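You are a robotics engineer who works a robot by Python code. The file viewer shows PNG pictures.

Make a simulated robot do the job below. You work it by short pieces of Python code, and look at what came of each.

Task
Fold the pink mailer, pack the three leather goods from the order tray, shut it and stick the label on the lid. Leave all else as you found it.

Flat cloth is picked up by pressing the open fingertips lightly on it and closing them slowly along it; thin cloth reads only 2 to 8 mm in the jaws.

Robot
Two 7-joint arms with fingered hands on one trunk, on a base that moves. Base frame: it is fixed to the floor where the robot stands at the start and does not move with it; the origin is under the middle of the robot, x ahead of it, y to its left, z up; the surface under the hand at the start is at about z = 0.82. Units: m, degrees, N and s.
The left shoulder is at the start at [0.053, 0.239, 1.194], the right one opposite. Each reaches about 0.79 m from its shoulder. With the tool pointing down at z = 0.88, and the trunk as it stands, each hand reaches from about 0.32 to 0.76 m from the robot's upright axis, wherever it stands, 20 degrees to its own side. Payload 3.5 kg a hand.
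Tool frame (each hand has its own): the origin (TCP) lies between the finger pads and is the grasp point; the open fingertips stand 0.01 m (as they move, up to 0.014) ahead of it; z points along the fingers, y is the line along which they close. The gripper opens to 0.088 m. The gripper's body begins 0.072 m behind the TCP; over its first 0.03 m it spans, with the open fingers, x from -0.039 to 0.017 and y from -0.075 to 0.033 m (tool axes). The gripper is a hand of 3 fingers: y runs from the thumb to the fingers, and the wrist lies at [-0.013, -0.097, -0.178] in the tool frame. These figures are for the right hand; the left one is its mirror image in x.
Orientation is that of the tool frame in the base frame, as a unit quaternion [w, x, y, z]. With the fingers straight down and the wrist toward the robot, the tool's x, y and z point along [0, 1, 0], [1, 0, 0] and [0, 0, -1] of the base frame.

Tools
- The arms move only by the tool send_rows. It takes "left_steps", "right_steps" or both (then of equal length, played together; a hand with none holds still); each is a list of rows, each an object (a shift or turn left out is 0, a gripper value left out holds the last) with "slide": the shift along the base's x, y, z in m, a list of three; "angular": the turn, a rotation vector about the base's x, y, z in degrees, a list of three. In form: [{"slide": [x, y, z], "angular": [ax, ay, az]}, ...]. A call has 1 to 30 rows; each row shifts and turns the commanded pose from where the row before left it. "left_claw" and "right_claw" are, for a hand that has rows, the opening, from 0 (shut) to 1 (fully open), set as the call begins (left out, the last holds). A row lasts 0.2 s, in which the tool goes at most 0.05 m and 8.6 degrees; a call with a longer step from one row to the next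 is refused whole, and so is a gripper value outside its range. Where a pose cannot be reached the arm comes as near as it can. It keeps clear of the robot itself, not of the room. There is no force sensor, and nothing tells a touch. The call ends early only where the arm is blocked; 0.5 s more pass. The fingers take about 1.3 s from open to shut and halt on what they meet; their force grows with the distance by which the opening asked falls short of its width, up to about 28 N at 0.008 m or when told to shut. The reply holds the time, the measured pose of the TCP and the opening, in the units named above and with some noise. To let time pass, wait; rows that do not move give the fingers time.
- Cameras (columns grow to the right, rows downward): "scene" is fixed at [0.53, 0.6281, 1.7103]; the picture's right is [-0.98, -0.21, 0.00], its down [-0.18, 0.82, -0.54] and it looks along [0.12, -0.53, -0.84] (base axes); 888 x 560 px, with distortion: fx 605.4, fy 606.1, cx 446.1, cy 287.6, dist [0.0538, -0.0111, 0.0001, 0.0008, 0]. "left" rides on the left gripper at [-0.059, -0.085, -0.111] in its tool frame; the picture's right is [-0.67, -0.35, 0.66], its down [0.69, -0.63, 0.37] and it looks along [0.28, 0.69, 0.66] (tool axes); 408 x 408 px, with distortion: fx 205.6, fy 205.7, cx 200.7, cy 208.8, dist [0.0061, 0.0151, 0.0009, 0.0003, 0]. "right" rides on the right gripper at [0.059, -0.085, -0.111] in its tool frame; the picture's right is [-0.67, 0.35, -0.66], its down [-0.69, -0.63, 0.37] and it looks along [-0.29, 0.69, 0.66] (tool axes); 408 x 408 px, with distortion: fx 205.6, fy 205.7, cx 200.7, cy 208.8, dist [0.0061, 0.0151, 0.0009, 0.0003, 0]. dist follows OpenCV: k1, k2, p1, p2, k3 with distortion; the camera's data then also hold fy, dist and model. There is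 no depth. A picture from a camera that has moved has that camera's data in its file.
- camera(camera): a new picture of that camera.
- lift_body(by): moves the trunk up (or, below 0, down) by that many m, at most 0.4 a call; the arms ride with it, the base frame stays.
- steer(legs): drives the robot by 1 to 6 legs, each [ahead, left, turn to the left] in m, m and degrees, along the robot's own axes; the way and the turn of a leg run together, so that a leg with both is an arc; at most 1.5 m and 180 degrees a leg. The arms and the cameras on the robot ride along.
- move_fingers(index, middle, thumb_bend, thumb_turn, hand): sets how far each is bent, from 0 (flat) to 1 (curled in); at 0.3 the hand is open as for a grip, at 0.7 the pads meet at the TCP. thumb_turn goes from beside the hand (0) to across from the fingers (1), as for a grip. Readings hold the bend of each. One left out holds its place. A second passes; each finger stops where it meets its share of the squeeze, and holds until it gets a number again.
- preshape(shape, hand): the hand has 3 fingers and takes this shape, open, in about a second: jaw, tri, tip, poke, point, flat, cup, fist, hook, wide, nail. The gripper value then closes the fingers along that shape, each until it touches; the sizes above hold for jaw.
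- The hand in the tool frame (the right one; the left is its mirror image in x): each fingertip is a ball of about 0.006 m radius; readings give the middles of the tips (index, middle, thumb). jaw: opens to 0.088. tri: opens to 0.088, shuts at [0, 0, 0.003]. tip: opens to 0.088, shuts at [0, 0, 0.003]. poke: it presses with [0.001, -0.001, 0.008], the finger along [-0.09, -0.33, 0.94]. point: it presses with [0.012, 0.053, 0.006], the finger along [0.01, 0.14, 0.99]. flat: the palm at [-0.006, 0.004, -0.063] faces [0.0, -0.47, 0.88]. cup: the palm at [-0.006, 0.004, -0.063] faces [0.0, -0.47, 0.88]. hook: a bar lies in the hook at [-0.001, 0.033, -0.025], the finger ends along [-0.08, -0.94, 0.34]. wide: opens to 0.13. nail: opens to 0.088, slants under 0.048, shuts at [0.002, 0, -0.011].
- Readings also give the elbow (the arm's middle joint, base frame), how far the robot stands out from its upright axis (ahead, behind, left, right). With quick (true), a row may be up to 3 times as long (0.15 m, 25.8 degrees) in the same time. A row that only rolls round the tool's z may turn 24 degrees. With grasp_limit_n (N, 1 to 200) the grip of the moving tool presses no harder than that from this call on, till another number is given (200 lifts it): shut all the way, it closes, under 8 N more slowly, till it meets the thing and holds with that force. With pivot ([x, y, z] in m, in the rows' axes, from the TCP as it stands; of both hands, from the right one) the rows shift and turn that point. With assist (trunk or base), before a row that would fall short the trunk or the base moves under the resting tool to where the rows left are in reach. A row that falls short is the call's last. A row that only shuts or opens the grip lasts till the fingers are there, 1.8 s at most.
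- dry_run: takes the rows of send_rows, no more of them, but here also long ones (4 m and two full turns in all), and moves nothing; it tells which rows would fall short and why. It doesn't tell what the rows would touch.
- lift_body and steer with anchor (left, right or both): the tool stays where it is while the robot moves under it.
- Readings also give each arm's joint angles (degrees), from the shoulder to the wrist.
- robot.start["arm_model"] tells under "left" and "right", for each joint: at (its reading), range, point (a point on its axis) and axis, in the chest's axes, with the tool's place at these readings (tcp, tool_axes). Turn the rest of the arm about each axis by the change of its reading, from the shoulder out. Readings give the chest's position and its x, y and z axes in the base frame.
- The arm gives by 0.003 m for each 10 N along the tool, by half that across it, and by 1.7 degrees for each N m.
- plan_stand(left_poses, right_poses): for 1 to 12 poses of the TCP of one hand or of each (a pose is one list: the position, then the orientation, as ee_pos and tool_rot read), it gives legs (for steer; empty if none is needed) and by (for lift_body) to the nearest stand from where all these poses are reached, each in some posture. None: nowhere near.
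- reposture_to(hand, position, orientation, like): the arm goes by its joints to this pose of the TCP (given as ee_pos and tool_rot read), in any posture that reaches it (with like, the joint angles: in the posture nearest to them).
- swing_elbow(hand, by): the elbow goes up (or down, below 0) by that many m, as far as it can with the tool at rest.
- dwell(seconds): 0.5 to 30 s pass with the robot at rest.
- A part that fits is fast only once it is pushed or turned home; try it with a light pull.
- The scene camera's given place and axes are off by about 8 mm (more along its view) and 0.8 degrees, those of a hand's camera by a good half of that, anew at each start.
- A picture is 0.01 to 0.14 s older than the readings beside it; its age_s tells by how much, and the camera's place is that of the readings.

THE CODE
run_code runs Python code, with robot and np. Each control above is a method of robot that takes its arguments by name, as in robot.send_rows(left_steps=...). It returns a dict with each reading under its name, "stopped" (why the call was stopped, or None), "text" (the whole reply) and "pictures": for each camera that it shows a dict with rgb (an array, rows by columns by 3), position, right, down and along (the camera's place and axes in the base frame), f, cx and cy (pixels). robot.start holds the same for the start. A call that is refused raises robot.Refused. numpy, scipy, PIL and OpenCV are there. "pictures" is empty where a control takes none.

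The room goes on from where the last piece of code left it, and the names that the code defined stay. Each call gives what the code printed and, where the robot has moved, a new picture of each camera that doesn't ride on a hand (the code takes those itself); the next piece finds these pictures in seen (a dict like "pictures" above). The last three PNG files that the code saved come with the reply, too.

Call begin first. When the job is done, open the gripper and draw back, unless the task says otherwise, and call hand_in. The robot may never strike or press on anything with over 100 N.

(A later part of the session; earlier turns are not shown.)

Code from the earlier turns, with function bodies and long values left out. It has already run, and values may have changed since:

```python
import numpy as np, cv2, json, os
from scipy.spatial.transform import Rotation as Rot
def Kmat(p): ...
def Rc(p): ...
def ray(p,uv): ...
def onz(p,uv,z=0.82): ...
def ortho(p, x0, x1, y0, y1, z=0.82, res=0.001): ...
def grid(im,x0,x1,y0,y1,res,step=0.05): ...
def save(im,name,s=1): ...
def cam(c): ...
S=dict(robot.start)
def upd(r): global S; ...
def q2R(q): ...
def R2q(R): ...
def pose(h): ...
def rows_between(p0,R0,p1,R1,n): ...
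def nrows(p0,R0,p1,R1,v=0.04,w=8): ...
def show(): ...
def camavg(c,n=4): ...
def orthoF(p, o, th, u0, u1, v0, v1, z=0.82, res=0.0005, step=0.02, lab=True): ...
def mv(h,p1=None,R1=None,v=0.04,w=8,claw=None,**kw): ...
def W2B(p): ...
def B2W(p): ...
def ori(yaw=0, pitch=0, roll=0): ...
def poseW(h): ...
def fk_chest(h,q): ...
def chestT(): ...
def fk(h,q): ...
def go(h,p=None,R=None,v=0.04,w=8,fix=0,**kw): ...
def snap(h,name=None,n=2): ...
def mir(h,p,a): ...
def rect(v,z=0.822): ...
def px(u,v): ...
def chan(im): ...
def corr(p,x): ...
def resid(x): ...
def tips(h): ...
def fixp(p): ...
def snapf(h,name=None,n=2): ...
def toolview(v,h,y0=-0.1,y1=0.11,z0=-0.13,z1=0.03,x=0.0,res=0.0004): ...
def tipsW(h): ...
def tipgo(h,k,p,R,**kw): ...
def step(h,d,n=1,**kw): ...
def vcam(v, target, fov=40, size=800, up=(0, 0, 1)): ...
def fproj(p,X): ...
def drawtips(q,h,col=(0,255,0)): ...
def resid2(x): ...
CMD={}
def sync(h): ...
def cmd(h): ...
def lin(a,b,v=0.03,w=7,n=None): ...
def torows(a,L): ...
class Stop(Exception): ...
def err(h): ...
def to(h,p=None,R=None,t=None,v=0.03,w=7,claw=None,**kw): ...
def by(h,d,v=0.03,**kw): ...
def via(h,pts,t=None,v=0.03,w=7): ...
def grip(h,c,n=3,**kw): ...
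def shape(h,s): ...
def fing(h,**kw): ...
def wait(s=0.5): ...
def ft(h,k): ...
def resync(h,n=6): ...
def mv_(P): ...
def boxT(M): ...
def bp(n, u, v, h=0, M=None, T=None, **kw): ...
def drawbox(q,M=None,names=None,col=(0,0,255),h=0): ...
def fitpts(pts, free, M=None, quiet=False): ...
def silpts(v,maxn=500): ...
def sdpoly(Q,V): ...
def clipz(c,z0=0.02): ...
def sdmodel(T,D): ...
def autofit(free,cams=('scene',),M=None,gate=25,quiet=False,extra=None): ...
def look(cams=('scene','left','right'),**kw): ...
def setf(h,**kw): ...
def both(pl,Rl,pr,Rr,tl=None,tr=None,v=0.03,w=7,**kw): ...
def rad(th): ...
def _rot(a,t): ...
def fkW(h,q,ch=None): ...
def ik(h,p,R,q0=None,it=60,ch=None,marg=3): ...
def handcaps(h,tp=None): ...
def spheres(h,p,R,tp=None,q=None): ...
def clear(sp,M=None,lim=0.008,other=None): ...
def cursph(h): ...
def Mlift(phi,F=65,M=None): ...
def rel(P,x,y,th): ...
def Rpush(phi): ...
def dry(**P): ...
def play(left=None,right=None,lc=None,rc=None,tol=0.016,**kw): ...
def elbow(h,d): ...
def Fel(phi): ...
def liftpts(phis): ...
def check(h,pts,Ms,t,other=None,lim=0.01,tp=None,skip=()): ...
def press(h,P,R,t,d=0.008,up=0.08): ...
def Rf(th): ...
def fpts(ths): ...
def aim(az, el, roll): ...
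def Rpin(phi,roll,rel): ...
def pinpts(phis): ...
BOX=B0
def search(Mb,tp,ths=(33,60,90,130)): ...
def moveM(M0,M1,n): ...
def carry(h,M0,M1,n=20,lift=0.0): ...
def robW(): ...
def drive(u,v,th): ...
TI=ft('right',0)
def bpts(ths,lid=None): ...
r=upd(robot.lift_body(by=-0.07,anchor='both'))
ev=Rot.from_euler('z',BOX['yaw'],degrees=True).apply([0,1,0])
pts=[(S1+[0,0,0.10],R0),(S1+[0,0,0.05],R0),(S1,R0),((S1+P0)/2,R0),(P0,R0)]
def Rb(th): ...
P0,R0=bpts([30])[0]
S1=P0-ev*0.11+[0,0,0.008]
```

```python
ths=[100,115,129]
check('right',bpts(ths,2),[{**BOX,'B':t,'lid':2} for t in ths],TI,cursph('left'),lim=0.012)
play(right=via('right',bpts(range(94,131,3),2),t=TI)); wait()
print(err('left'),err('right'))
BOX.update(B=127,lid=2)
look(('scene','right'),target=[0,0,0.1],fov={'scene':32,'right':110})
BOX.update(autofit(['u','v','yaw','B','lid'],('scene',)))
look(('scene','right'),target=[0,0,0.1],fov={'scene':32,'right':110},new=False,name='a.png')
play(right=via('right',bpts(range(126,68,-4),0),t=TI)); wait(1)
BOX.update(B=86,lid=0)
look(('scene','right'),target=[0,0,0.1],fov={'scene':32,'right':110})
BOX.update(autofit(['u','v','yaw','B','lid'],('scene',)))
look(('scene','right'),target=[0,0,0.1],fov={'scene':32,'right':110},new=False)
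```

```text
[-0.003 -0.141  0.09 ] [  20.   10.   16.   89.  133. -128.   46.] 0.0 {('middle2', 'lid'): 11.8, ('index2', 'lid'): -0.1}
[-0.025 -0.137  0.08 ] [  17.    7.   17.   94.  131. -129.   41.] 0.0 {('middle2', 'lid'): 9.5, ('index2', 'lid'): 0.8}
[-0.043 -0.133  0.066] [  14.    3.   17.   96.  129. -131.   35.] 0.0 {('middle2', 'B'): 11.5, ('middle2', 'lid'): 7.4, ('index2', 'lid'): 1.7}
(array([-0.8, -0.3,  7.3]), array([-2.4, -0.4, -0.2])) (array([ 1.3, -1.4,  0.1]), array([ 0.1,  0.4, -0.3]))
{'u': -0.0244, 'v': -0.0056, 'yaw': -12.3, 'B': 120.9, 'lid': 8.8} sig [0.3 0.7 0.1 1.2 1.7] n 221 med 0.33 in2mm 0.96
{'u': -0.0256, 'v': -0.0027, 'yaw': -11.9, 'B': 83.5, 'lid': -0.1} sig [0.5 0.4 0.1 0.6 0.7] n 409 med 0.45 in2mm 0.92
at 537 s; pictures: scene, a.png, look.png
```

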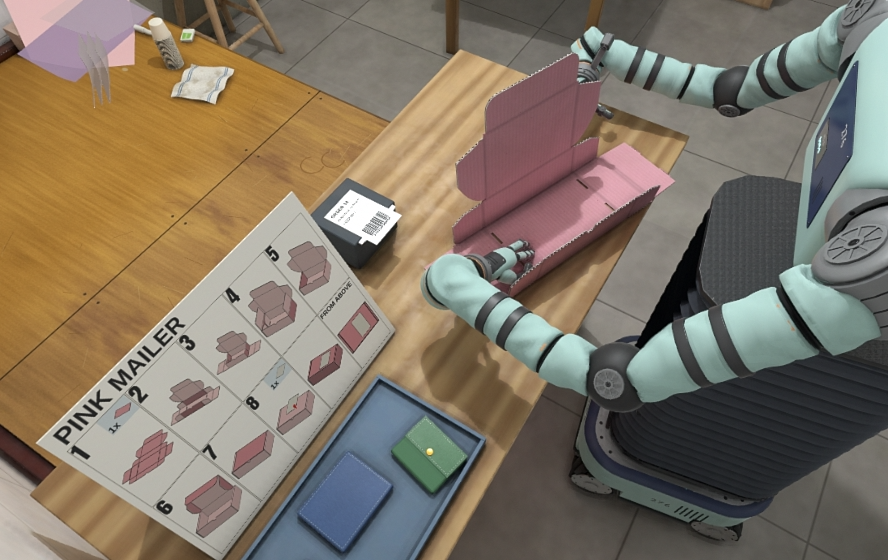

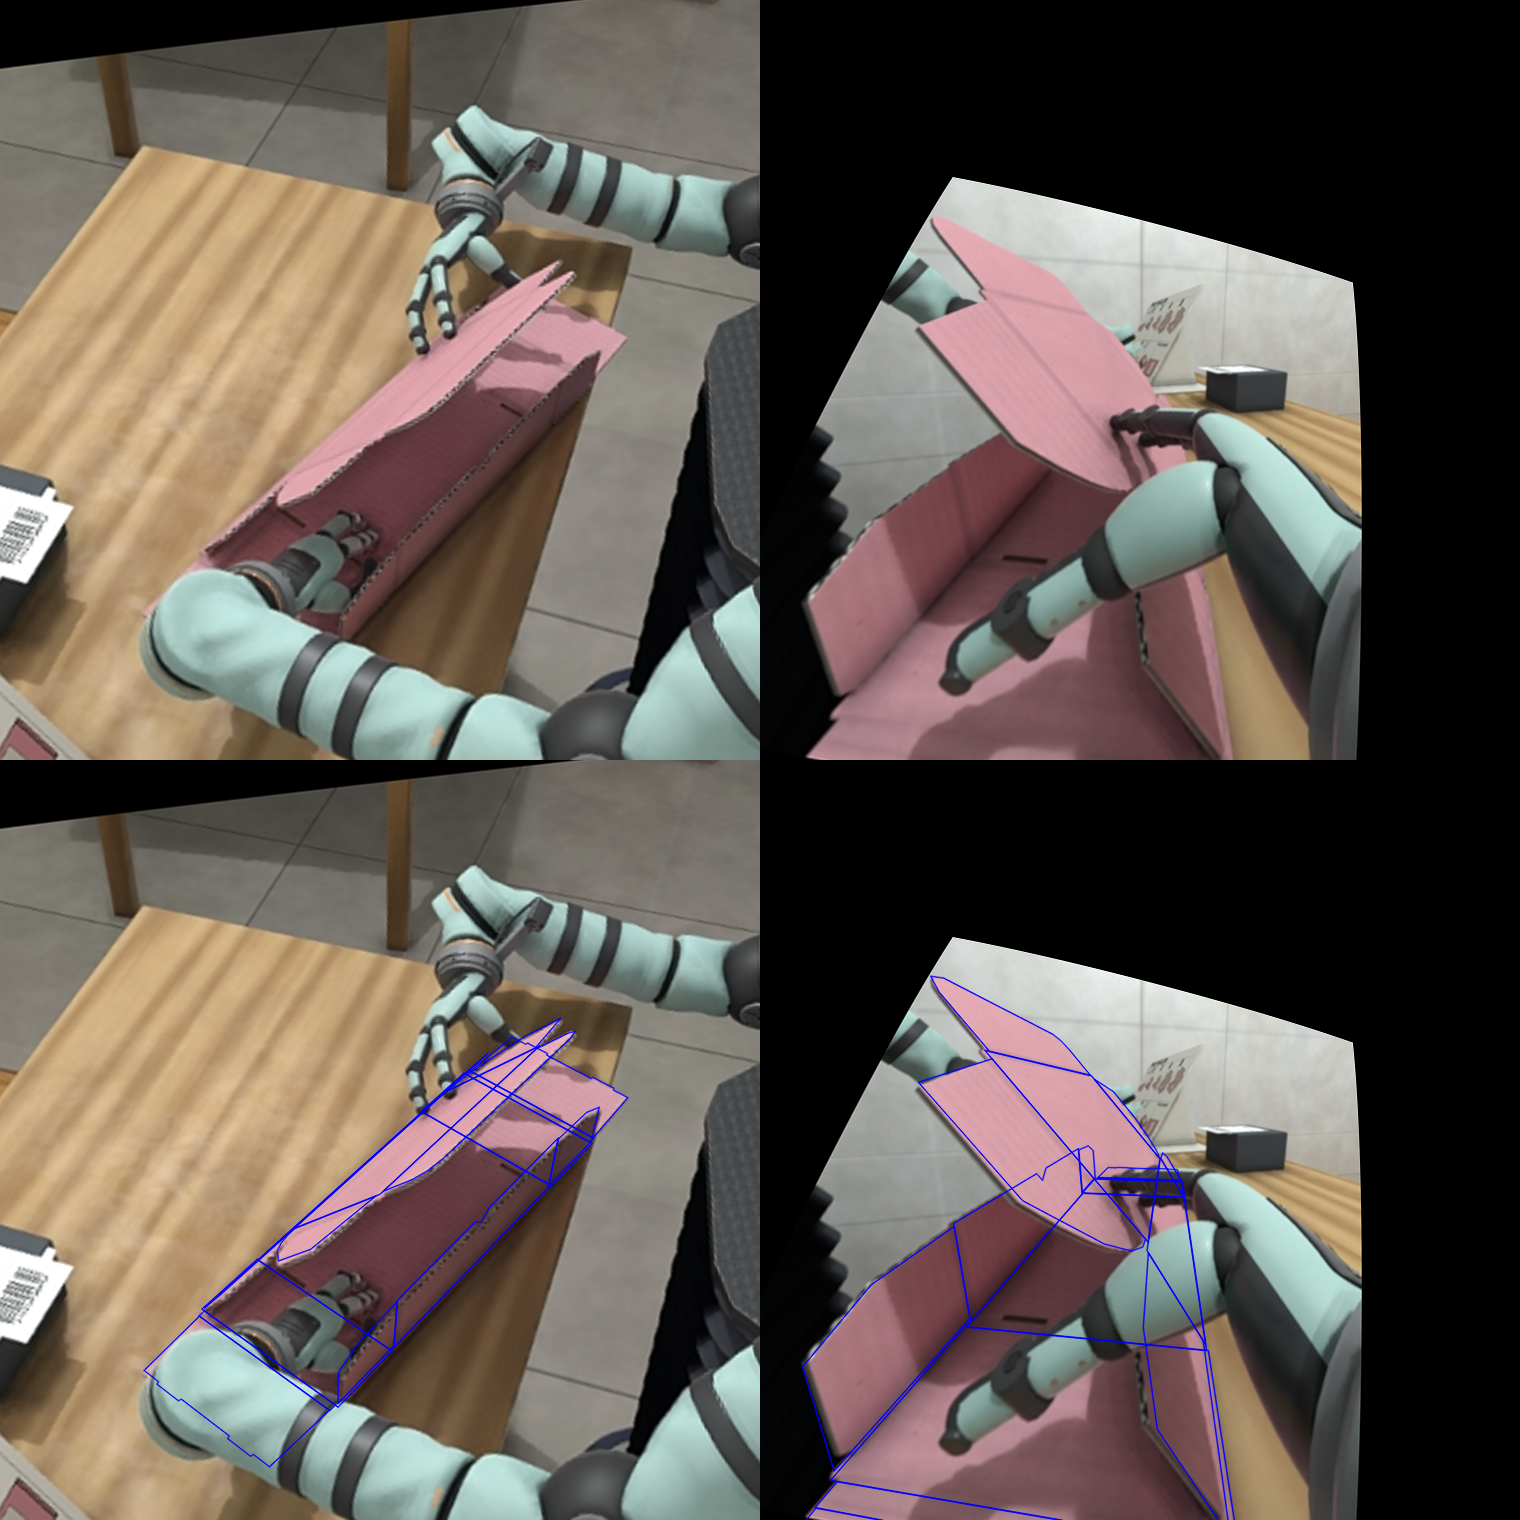

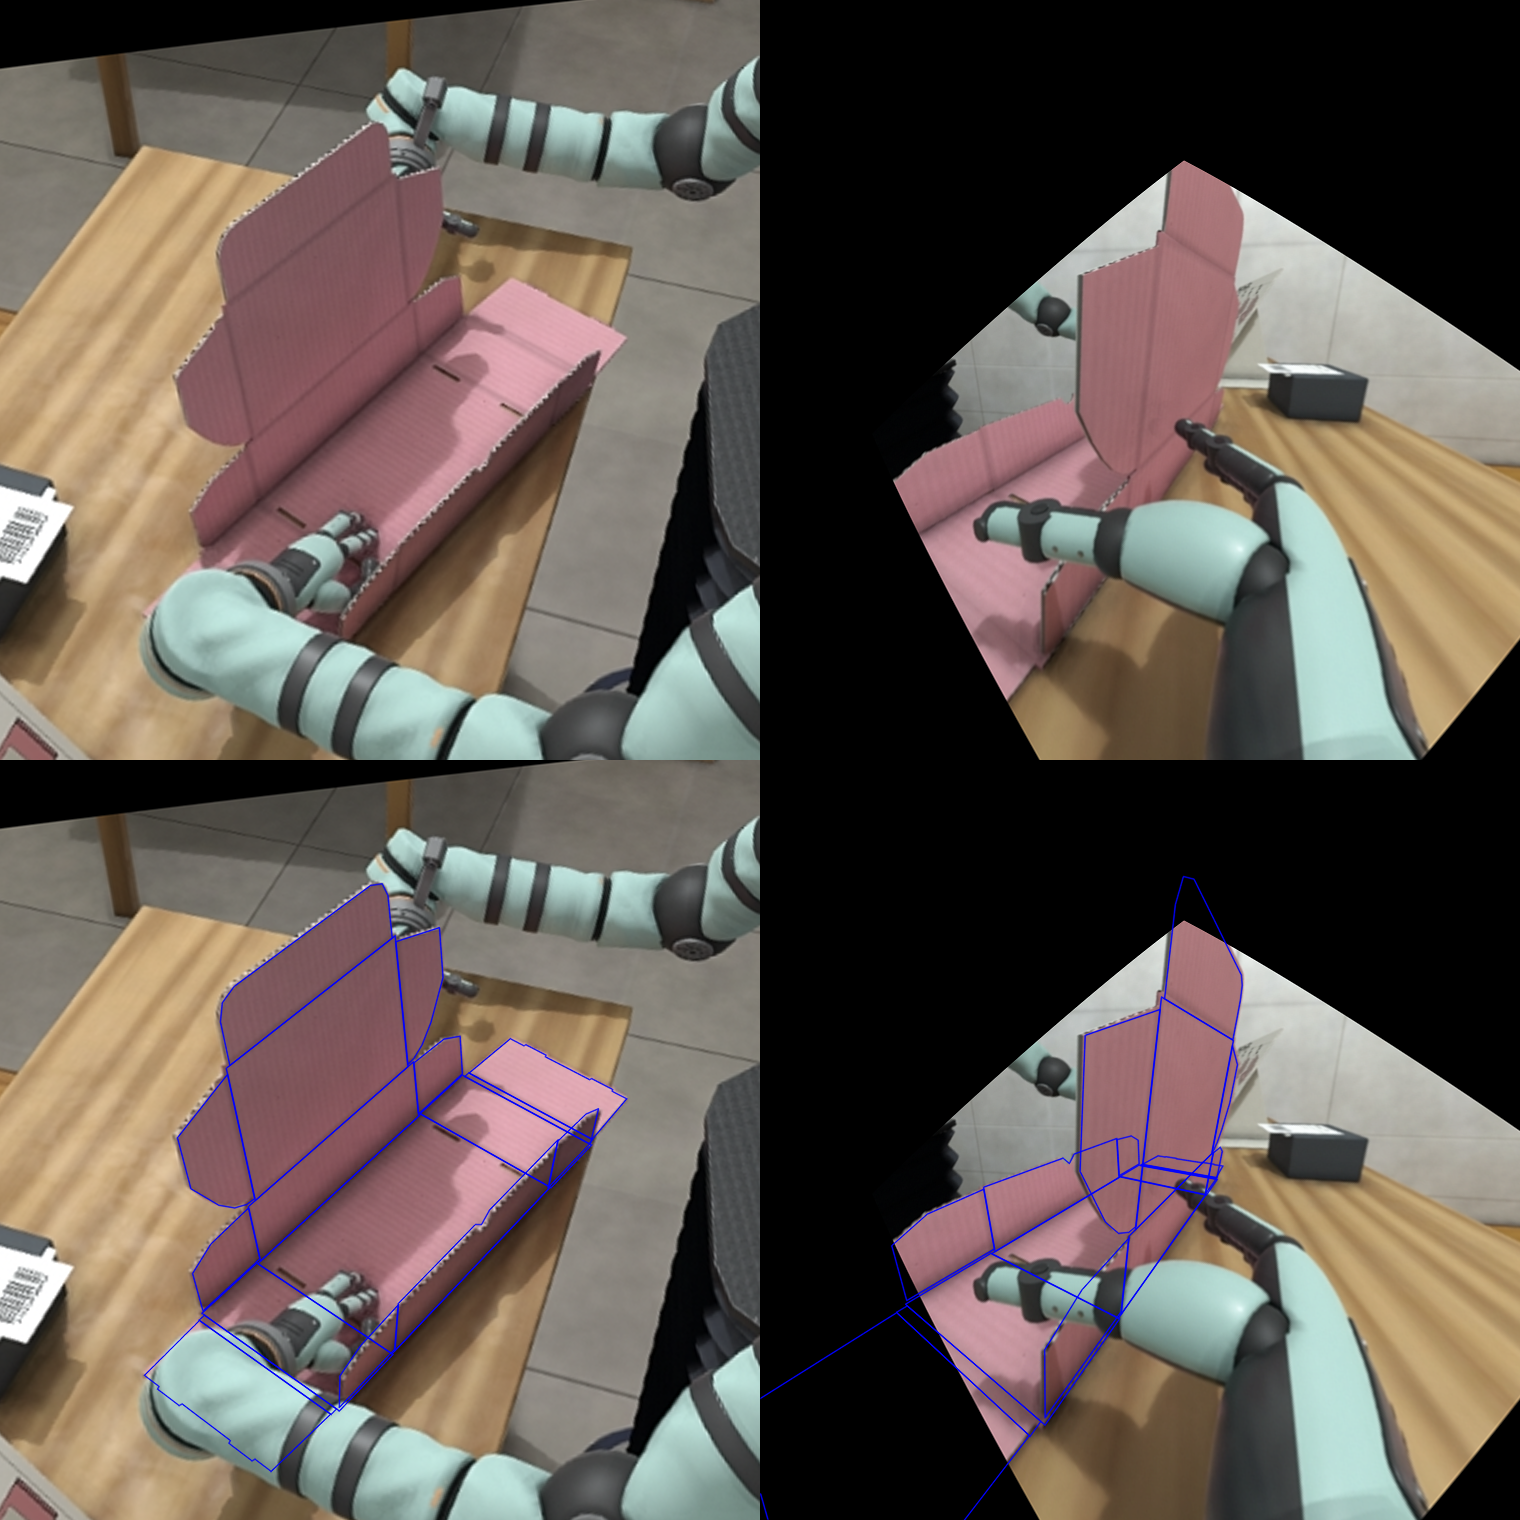

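```python
play(right=via('right',bpts(range(76,137,4),2),t=TI)); wait()
print(err('left'),err('right'))
play(right=via('right',bpts(range(132,72,-4),0),t=TI)); wait(1)
BOX.update(B=87,lid=0)
look(('scene','right'),target=[0,0,0.1],fov={'scene':32,'right':110})
BOX.update(autofit(['u','v','yaw','B','lid'],('scene',)))
```

```text
(array([-0.7, -0.2,  7.4]), array([-2.4, -0.3, -0.2])) (array([ 2.8, -2.1,  0.5]), array([ 0.1,  0.1, -0.5]))
{'u': -0.0239, 'v': -0.0053, 'yaw': -12.4, 'B': 98.8, 'lid': -21.0} sig [0.6 0.5 0.2 0.8 1.5] n 364 med 1.26 in2mm 0.54
at 545 s; pictures: scene, look.png
```

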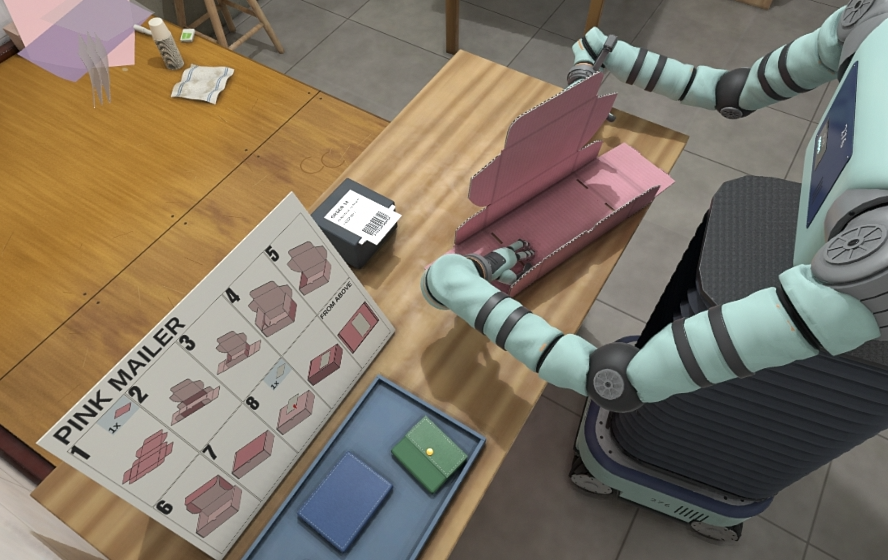

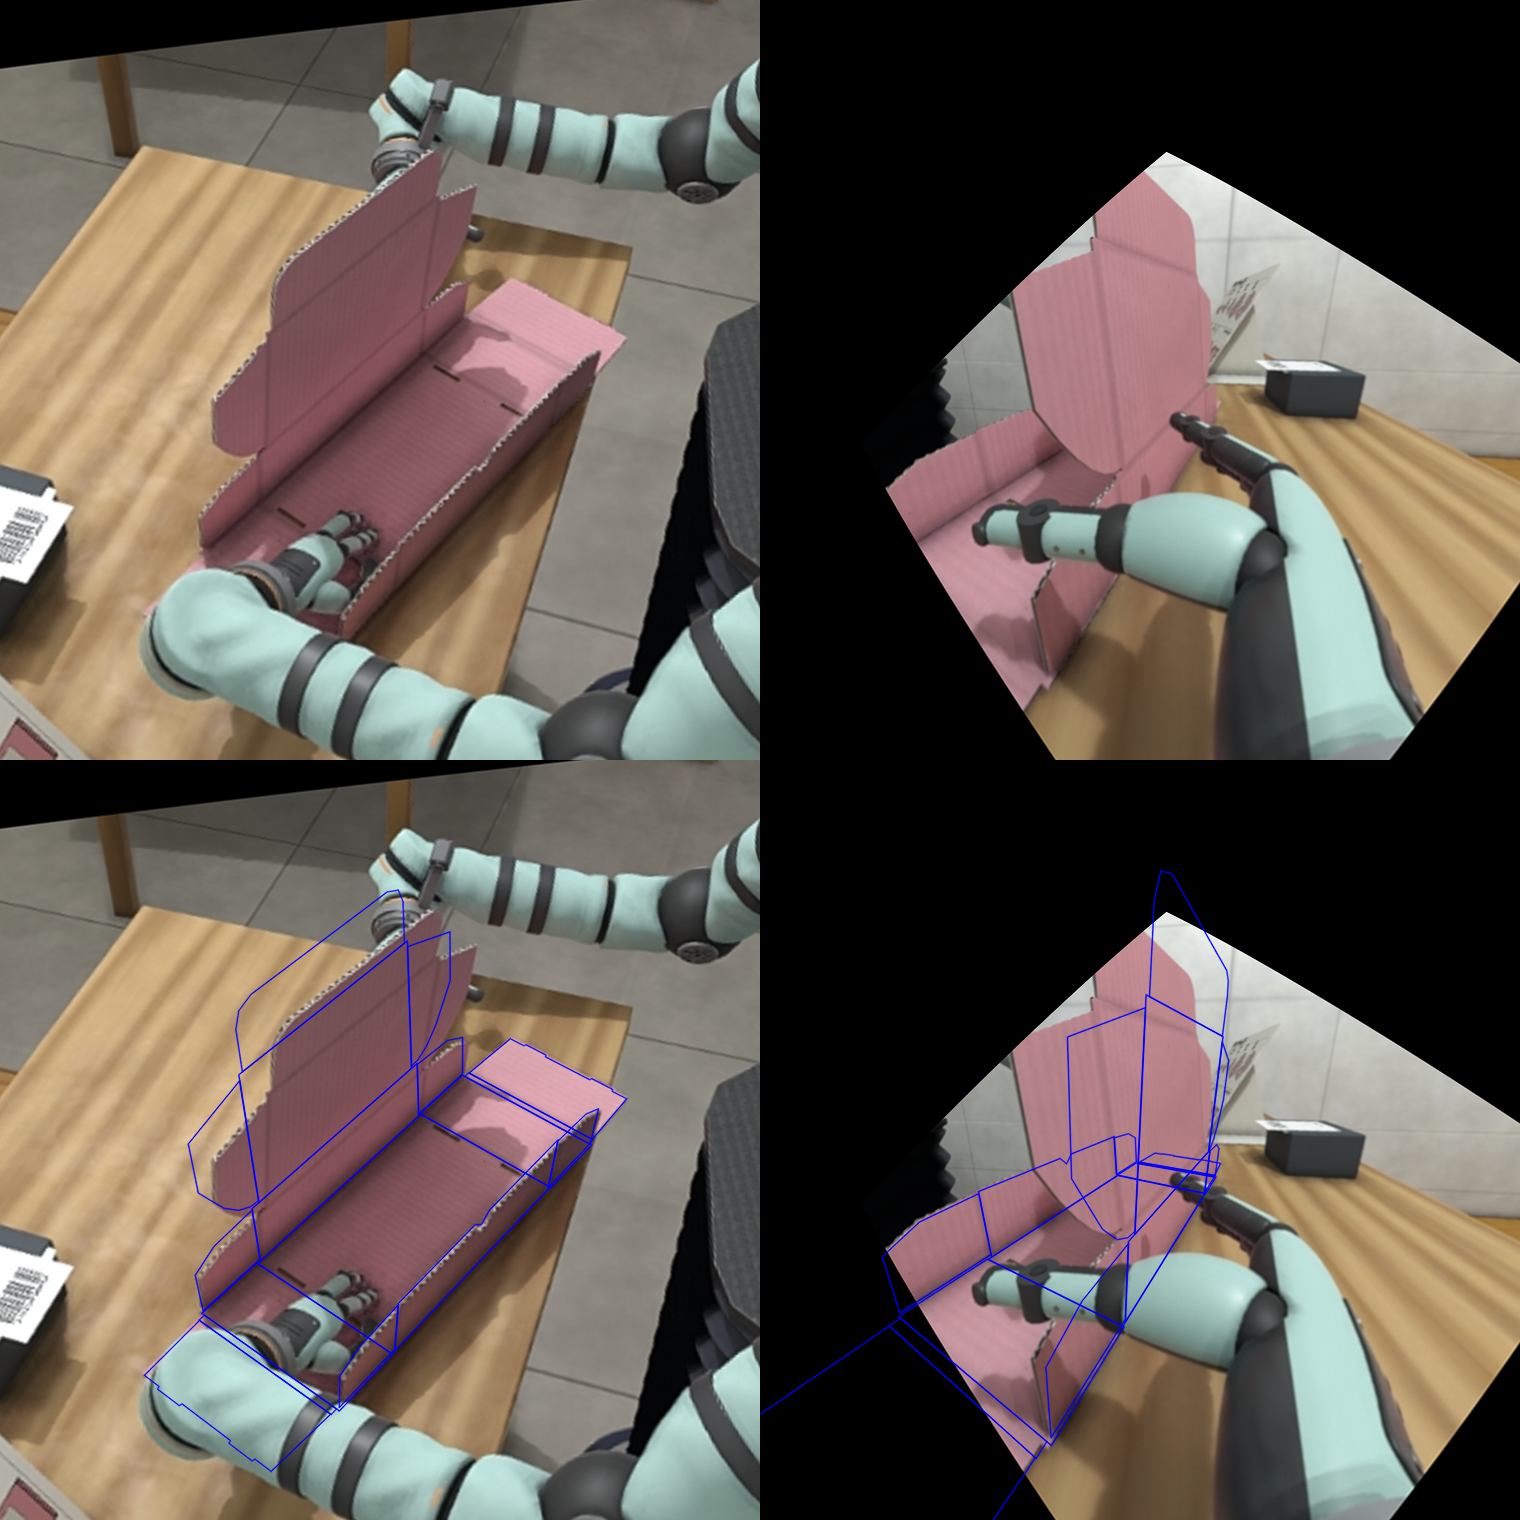

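```python
BOX.update(u=-0.0256,v=-0.0027,yaw=-11.9,B=95,lid=3)
BOX.update(autofit(['u','v','yaw','B','lid'],('scene',)))
BOX.update(autofit(['B','lid','T'],('scene','right')))
wait(5)
look(('scene','right'),target=[0,0,0.1],fov={'scene':32,'right':110})
print(autofit(['B','lid'],('scene',)))
```

```text
{'u': -0.0251, 'v': -0.0025, 'yaw': -11.9, 'B': 96.2, 'lid': -0.1} sig [0.6 0.5 0.1 0.6 0.7] n 369 med 0.49 in2mm 0.92
{'B': 96.3, 'lid': -0.6, 'T': 1.2} sig [0.3 0.6 0.7] n 506 med 0.53 in2mm 0.83
{'B': 96.5, 'lid': -0.8} sig [0.3 0.4] n 367 med 0.42 in2mm 0.92
{'B': 96.5, 'lid': -0.8}
at 550 s; pictures: scene, look.png
```

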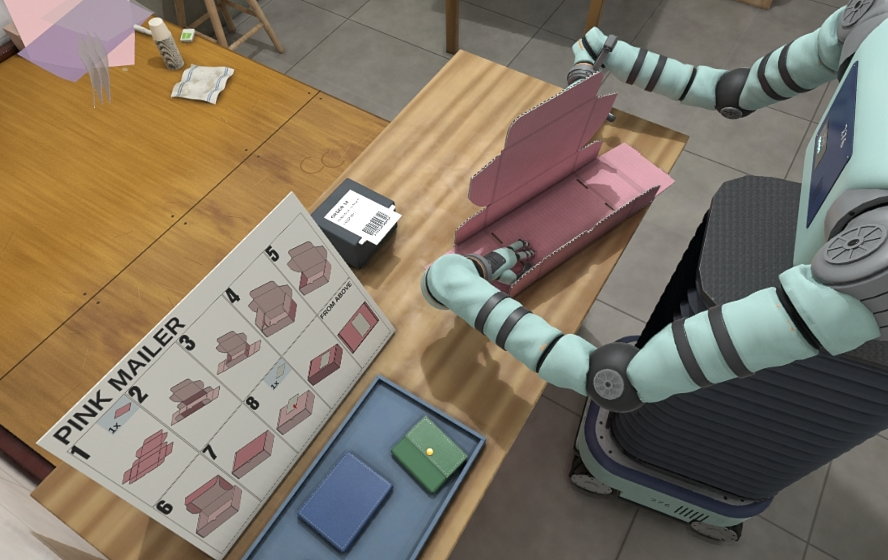

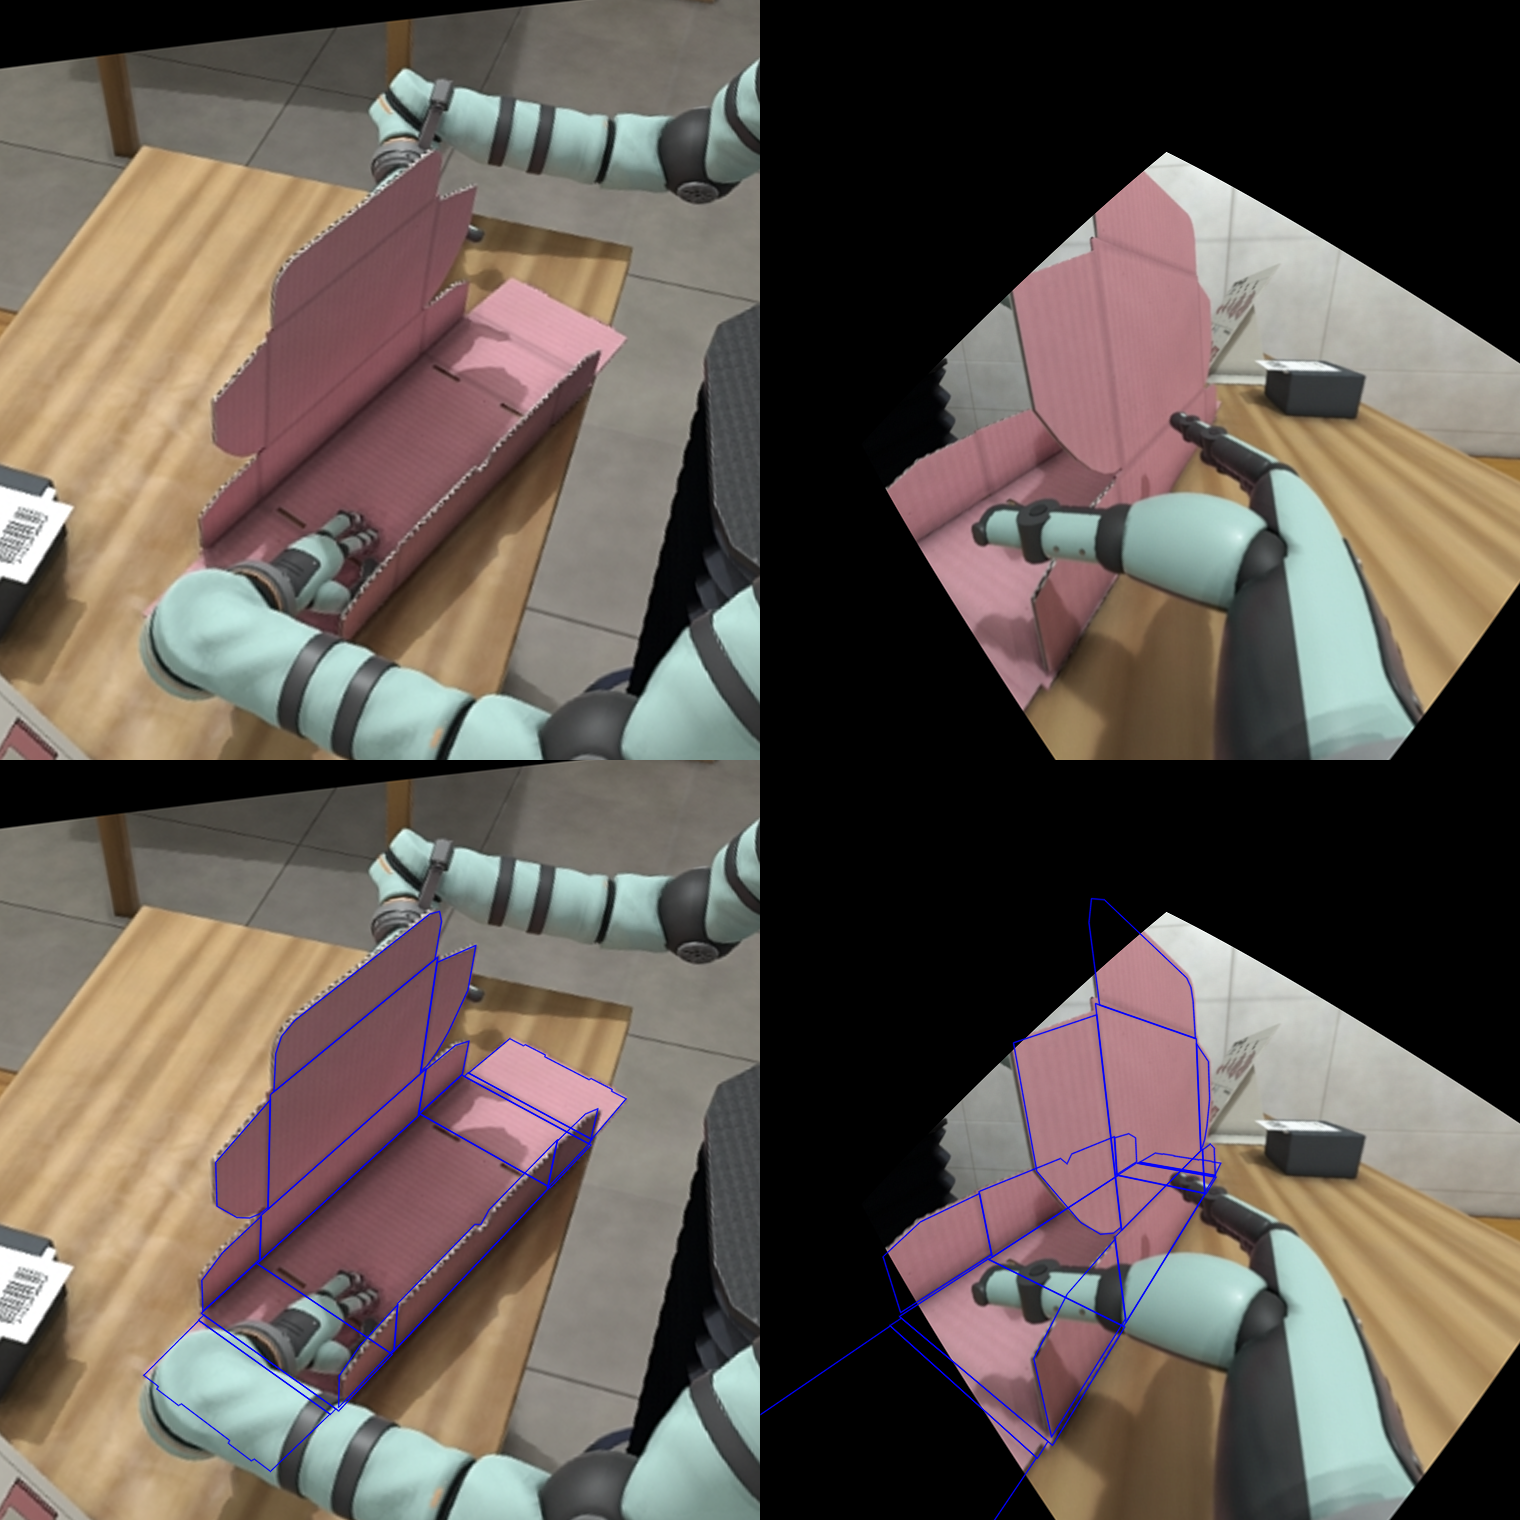

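```python
BOX.update(B=96.4,lid=0,T=0)
def bdir(u,v,z=0): return Rot.from_euler('z',BOX['yaw'],degrees=True).apply([u,v,z])
def bxy(u,v,z): P=bp('floor',u,v); P[2]=z; return P
def orib(az,pitch=0,roll=0): return ori(az+BOX['yaw'],pitch,roll)
by('right',bdir(0,-0.11,0.02))
print(setf('right',index=0.22,middle=1.0)); TI=ft('right',0)
R1=orib(62,5,0)
to('right',bxy(20,-190,0.125),R1,t=TI); 
def ppts(ths): return [(bp('lid',180,-70,7,B=th),R1) for th in ths]
ths=[105,96,76]
check('right',ppts(ths),[{**BOX,'B':min(t,96)} for t in ths],TI,cursph('left'),lim=0.012)
play(right=via('right',ppts([108]),t=TI)); play(right=via('right',ppts(range(104,75,-4)),t=TI)); wait()
look(('scene',),target=[0,0,0.1],fov=32); print(autofit(['B','lid'],('scene',),M={**BOX,'B':78}))
play(right=via('right',ppts(range(80,106,4)),t=TI)); wait(1)
look(('scene','right'),target=[0,0,0.1],fov={'scene':32,'right':110}); BOX.update(autofit(['B','lid'],('scene',),M={**BOX,'B':92}))
```

```text
([0.22, 1.0, 0.02, 0.95], [[0.0055, 0.0591, -0.0017], [-0.0078, -0.006, -0.0478], [0.0014, -0.0662, -0.0061]])
right hand would fall short: row 11, 12 (row 11: joint 4 at its end (1 is at the shoulder); short by 0.008 m and 7.0 degrees; the last pose is in reach with the trunk moved by 0.05 m; with assist the robot looks for a place from which the rows are in reach)
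right fingertips at the last pose, as now bent (base frame): [[0.386, -0.28, 0.946], [0.327, -0.318, 0.986], [0.271, -0.33, 0.939]]
Traceback (most recent call last):
  File "code67", line 9, in <module>
    to('right',bxy(20,-190,0.125),R1,t=TI);
    ~~^^^^^^^^^^^^^^^^^^^^^^^^^^^^^^^^^^^^
  File "code40", line 11, in play
    if 'every row is in reach' not in t: print(t); raise Stop('dry run')
                                                   ^^^^^^^^^^^^^^^^^^^^^
Stop: dry run
at 556 s; pictures: scene
```

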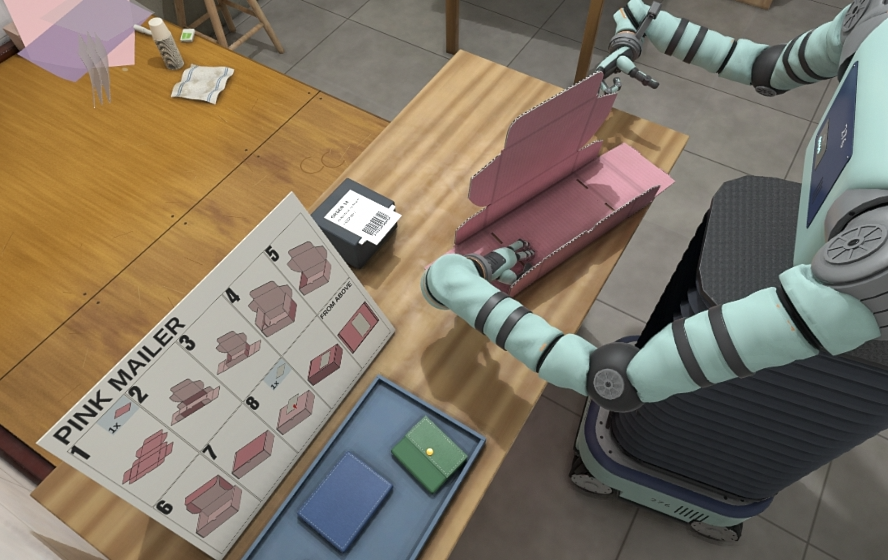

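```python
def oth(h): return 'left' if h=='right' else 'right'
def pathclear(h,L,Ms=None,lim=0.006,skip=(),tp=None,arm=True):
    q=None; worst={}; o=cursph(oth(h))
    for i,(p,R) in enumerate(L):
        if arm: q,e=ik(h,p,R,q,it=25)
        M=BOX if Ms is None else Ms[min(len(Ms)-1,int(i*len(Ms)/len(L)))]
        for k,v in clear(spheres(h,p,R,tp,q),M,lim,o).items():
            if k in skip or k[0] in skip or k[1] in skip: continue
            if k not in worst or v<worst[k][0]: worst[k]=(v,i)
    return worst
def safe(h,pts,t=None,v=0.03,w=7,lim=0.004,skip=(),**kw):
    L=via(h,pts,t=t,v=v,w=w)
    # keep the TCP's own step small too
    L2=[]; a=CMD[h]
    for b in L: L2+=lin(a,b,0.045,8); a=b
    c=pathclear(h,L2,lim=lim,skip=skip)
    if c: print('NOT CLEAR',c,len(L2)); raise Stop('clear')
    return play(**{h:L2},**kw)
R1=orib(78,5,0)
def ppts(ths): return [(bp('lid',180,-70,7,B=th),R1) for th in ths]
safe('right',[(bxy(85,-200,0.11),R1),(bxy(30,-190,0.11),R1)]+ppts([108]),TI)
play(right=via('right',ppts(range(104,75,-4)),t=TI)); wait()
look(('scene',),target=[0,0,0.1],fov=32); print(autofit(['B','lid'],('scene',),M={**BOX,'B':78}))
play(right=via('right',ppts(range(80,106,4)),t=TI)); wait(1)
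look(('scene','right'),target=[0,0,0.1],fov={'scene':32,'right':110}); BOX.update(autofit(['B','lid'],('scene',),M={**BOX,'B':92}))
```

```text
NOT CLEAR {('palm', 'DR'): (1.7, 18)} 19
Traceback (most recent call last):
  File "code68", line 22, in <module>
    safe('right',[(bxy(85,-200,0.11),R1),(bxy(30,-190,0.11),R1)]+ppts([108]),TI)
    ~~~~^^^^^^^^^^^^^^^^^^^^^^^^^^^^^^^^^^^^^^^^^^^^^^^^^^^^^^^^^^^^^^^^^^^^^^^^
  File "code68", line 18, in safe
    if c: print('NOT CLEAR',c,len(L2)); raise Stop('clear')
                                        ^^^^^^^^^^^^^^^^^^^
Stop: clear
at 556 s; pictures: none, as the robot has not moved
```

```python
R1=orib(76,8,-12)
safe('right',[(bxy(85,-200,0.11),orib(85,8,0)),(bxy(35,-180,0.11),R1)]+ppts([106]),TI)
play(right=via('right',ppts(range(104,75,-4)),t=TI)); wait()
look(('scene',),target=[0,0,0.1],fov=32); print(autofit(['B','lid'],('scene',),M={**BOX,'B':78}))
play(right=via('right',ppts(range(80,106,4)),t=TI)); wait(1)
look(('scene','right'),target=[0,0,0.1],fov={'scene':32,'right':110}); BOX.update(autofit(['B','lid'],('scene',),M={**BOX,'B':92}))
```

```text
right hand would fall short: row 15 (row 15: joint 4 at its end (1 is at the shoulder); short by 0.015 m and 4.0 degrees; another posture of the arm reaches the last pose; with assist the robot looks for a place from which the rows are in reach)
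right fingertips at the last pose, as now bent (base frame): [[0.477, -0.201, 0.921], [0.423, -0.247, 0.96], [0.38, -0.279, 0.909]]
Traceback (most recent call last):
  File "code69", line 3, in <module>
    safe('right',[(bxy(85,-200,0.11),orib(85,8,0)),(bxy(35,-180,0.11),R1)]+ppts([106]),TI)
    ~~~~^^^^^^^^^^^^^^^^^^^^^^^^^^^^^^^^^^^^^^^^^^^^^^^^^^^^^^^^^^^^^^^^^^^^^^^^^^^^^^^^^^
  File "code68", line 19, in safe
    return play(**{h:L2},**kw)
  File "code40", line 11, in play
    if 'every row is in reach' not in t: print(t); raise Stop('dry run')
                                                   ^^^^^^^^^^^^^^^^^^^^^
Stop: dry run
at 556 s; pictures: scene
```

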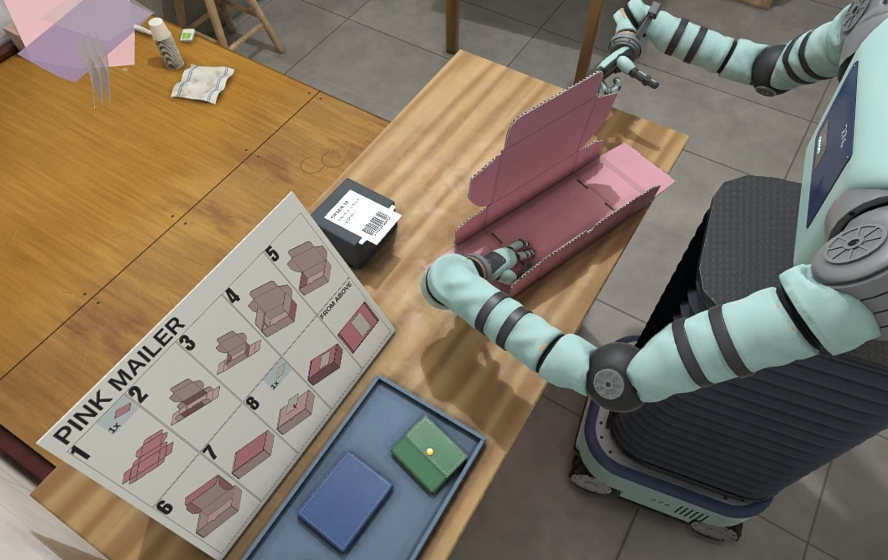

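```python
by('left',[0,0,0.02],v=0.006); by('left',bdir(0,0.03,0.09)); 
safe('left',[([-0.10,0.30,0.18],ori(-50,0,0))])
safe('right',[([0.0,-0.36,0.16],ori(85,5,0))])
show()
upd(robot.lift_body(by=0.012))
r=upd(robot.steer(legs=[[-0.04,0.0,0.0]])); 
drive(-0.465,-0.03,-3)
print(CMD['left'][0],CMD['right'][0]); show()
```

```text
left [0.5688, 0.1796, 1.0011] [-0.001, 0.995, 0.099, 0.0] w 0.0324 J [34.7, 71.1, -15.5, 104.8, 128.2, -91.1, -11.7] el [0.3274, 0.4329, 1.1094]
right [0.3448, -0.4481, 0.9798] [0.013, 0.287, 0.957, 0.043] w 0.1094 J [5.3, 43.7, 31.6, 121.0, 140.4, -133.1, 6.3] el [0.0719, -0.5074, 0.9702]
t 563.7 base [0.0752, -0.0381, -9.3] chest [0.0781, -0.0415, 1.1814] stopped None
drive None [-0.4657 -0.0253 -2.7   ]
left offset [ 0.5104 -0.2065  0.275 ] [0.3845 0.3762 0.2681] [-0.0526 -0.0226  0.    ]
right offset [-1.769  -0.6191 -0.05  ] [0.9052 0.4828 0.4272] [0. 0. 0.]
[-0.001   0.2504  0.1914] [-0.1544 -0.4005  0.1714]
left [0.6346, 0.0891, 1.0112] [-0.002, 0.996, -0.091, 0.0] w 0.0322 J [38.9, 76.4, -24.8, 103.9, 130.2, -83.1, -16.9] el [0.5069, 0.4192, 1.1479]
right [0.1881, -0.4096, 0.9919] [0.02, 0.464, 0.885, 0.04] w 0.1095 J [-12.7, 73.4, 22.1, 119.5, 134.2, -85.2, -24.1] el [-0.1657, -0.3916, 1.1145]
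t 579.5 base [0.0944, 0.0684, -31.2] chest [0.0937, 0.068, 1.1922] stopped None
at 579 s; pictures: scene
```

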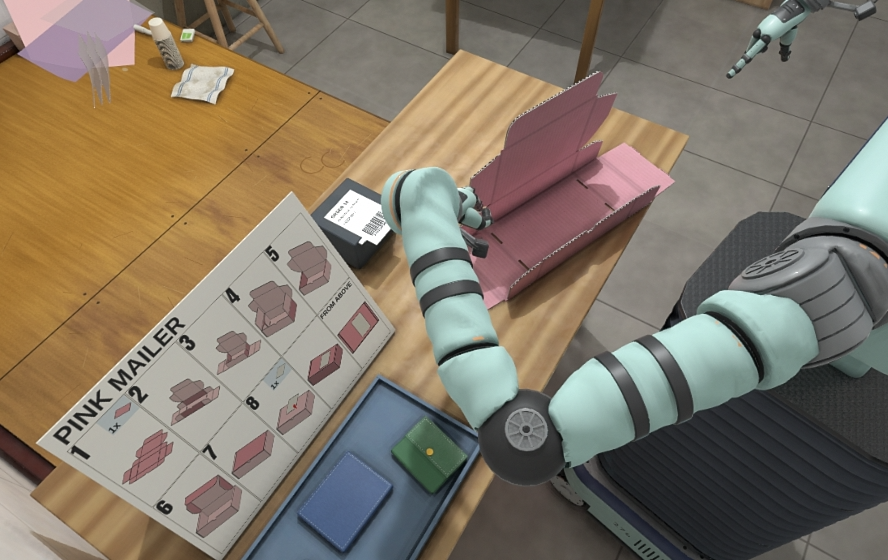

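```python
print(clear(cursph('left'),lim=0.03))
look(('scene',),target=[0,0,0.1],fov=32); BOX.update(autofit(['u','v','yaw','B','lid'],('scene',)))
TP=(ft('left',0)+ft('left',1))/2
Rl=orib(-75,8,0); PH=bp('floor',-5,45,7)
safe('left',[(bxy(-20,170,0.16),Rl),(PH+[0,0,0.09],Rl),(PH+[0,0,0.012],Rl)],TP)
to('left',PH+[0,0,-0.010],t=TP,v=0.005); wait(); print(err('left'),B2W(S['left_elbow']))
R1=orib(70,8,-8)
safe('right',[(bxy(20,-220,0.12),R1)]+ppts([106]),TI)
play(right=via('right',ppts(range(104,75,-4)),t=TI)); wait()
look(('scene',),target=[0,0,0.1],fov=32); print(autofit(['B','lid'],('scene',),M={**BOX,'B':78}))
play(right=via('right',ppts(range(80,106,4)),t=TI)); wait(1)
look(('scene','right'),target=[0,0,0.1],fov={'scene':32,'right':110}); BOX.update(autofit(['B','lid'],('scene',),M={**BOX,'B':92}))
```

```text
{}
{'u': -0.0246, 'v': -0.0024, 'yaw': -12.1, 'B': 95.1, 'lid': 1.4} sig [0.4 0.6 0.1 0.6 0.8] n 361 med 0.44 in2mm 0.96
(array([ 0.6, -0.8,  6.2]), array([-2. , -0.6, -0.2])) [-0.2556  0.3914  0.1791]
{'B': 79.0, 'lid': -3.2} sig [0.5 0.7] n 496 med 0.52 in2mm 0.95
{'B': 79.0, 'lid': -3.2}
{'B': 83.6, 'lid': 17.6} sig [0.5 0.8] n 318 med 0.9 in2mm 0.7
at 593 s; pictures: scene, look.png
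```

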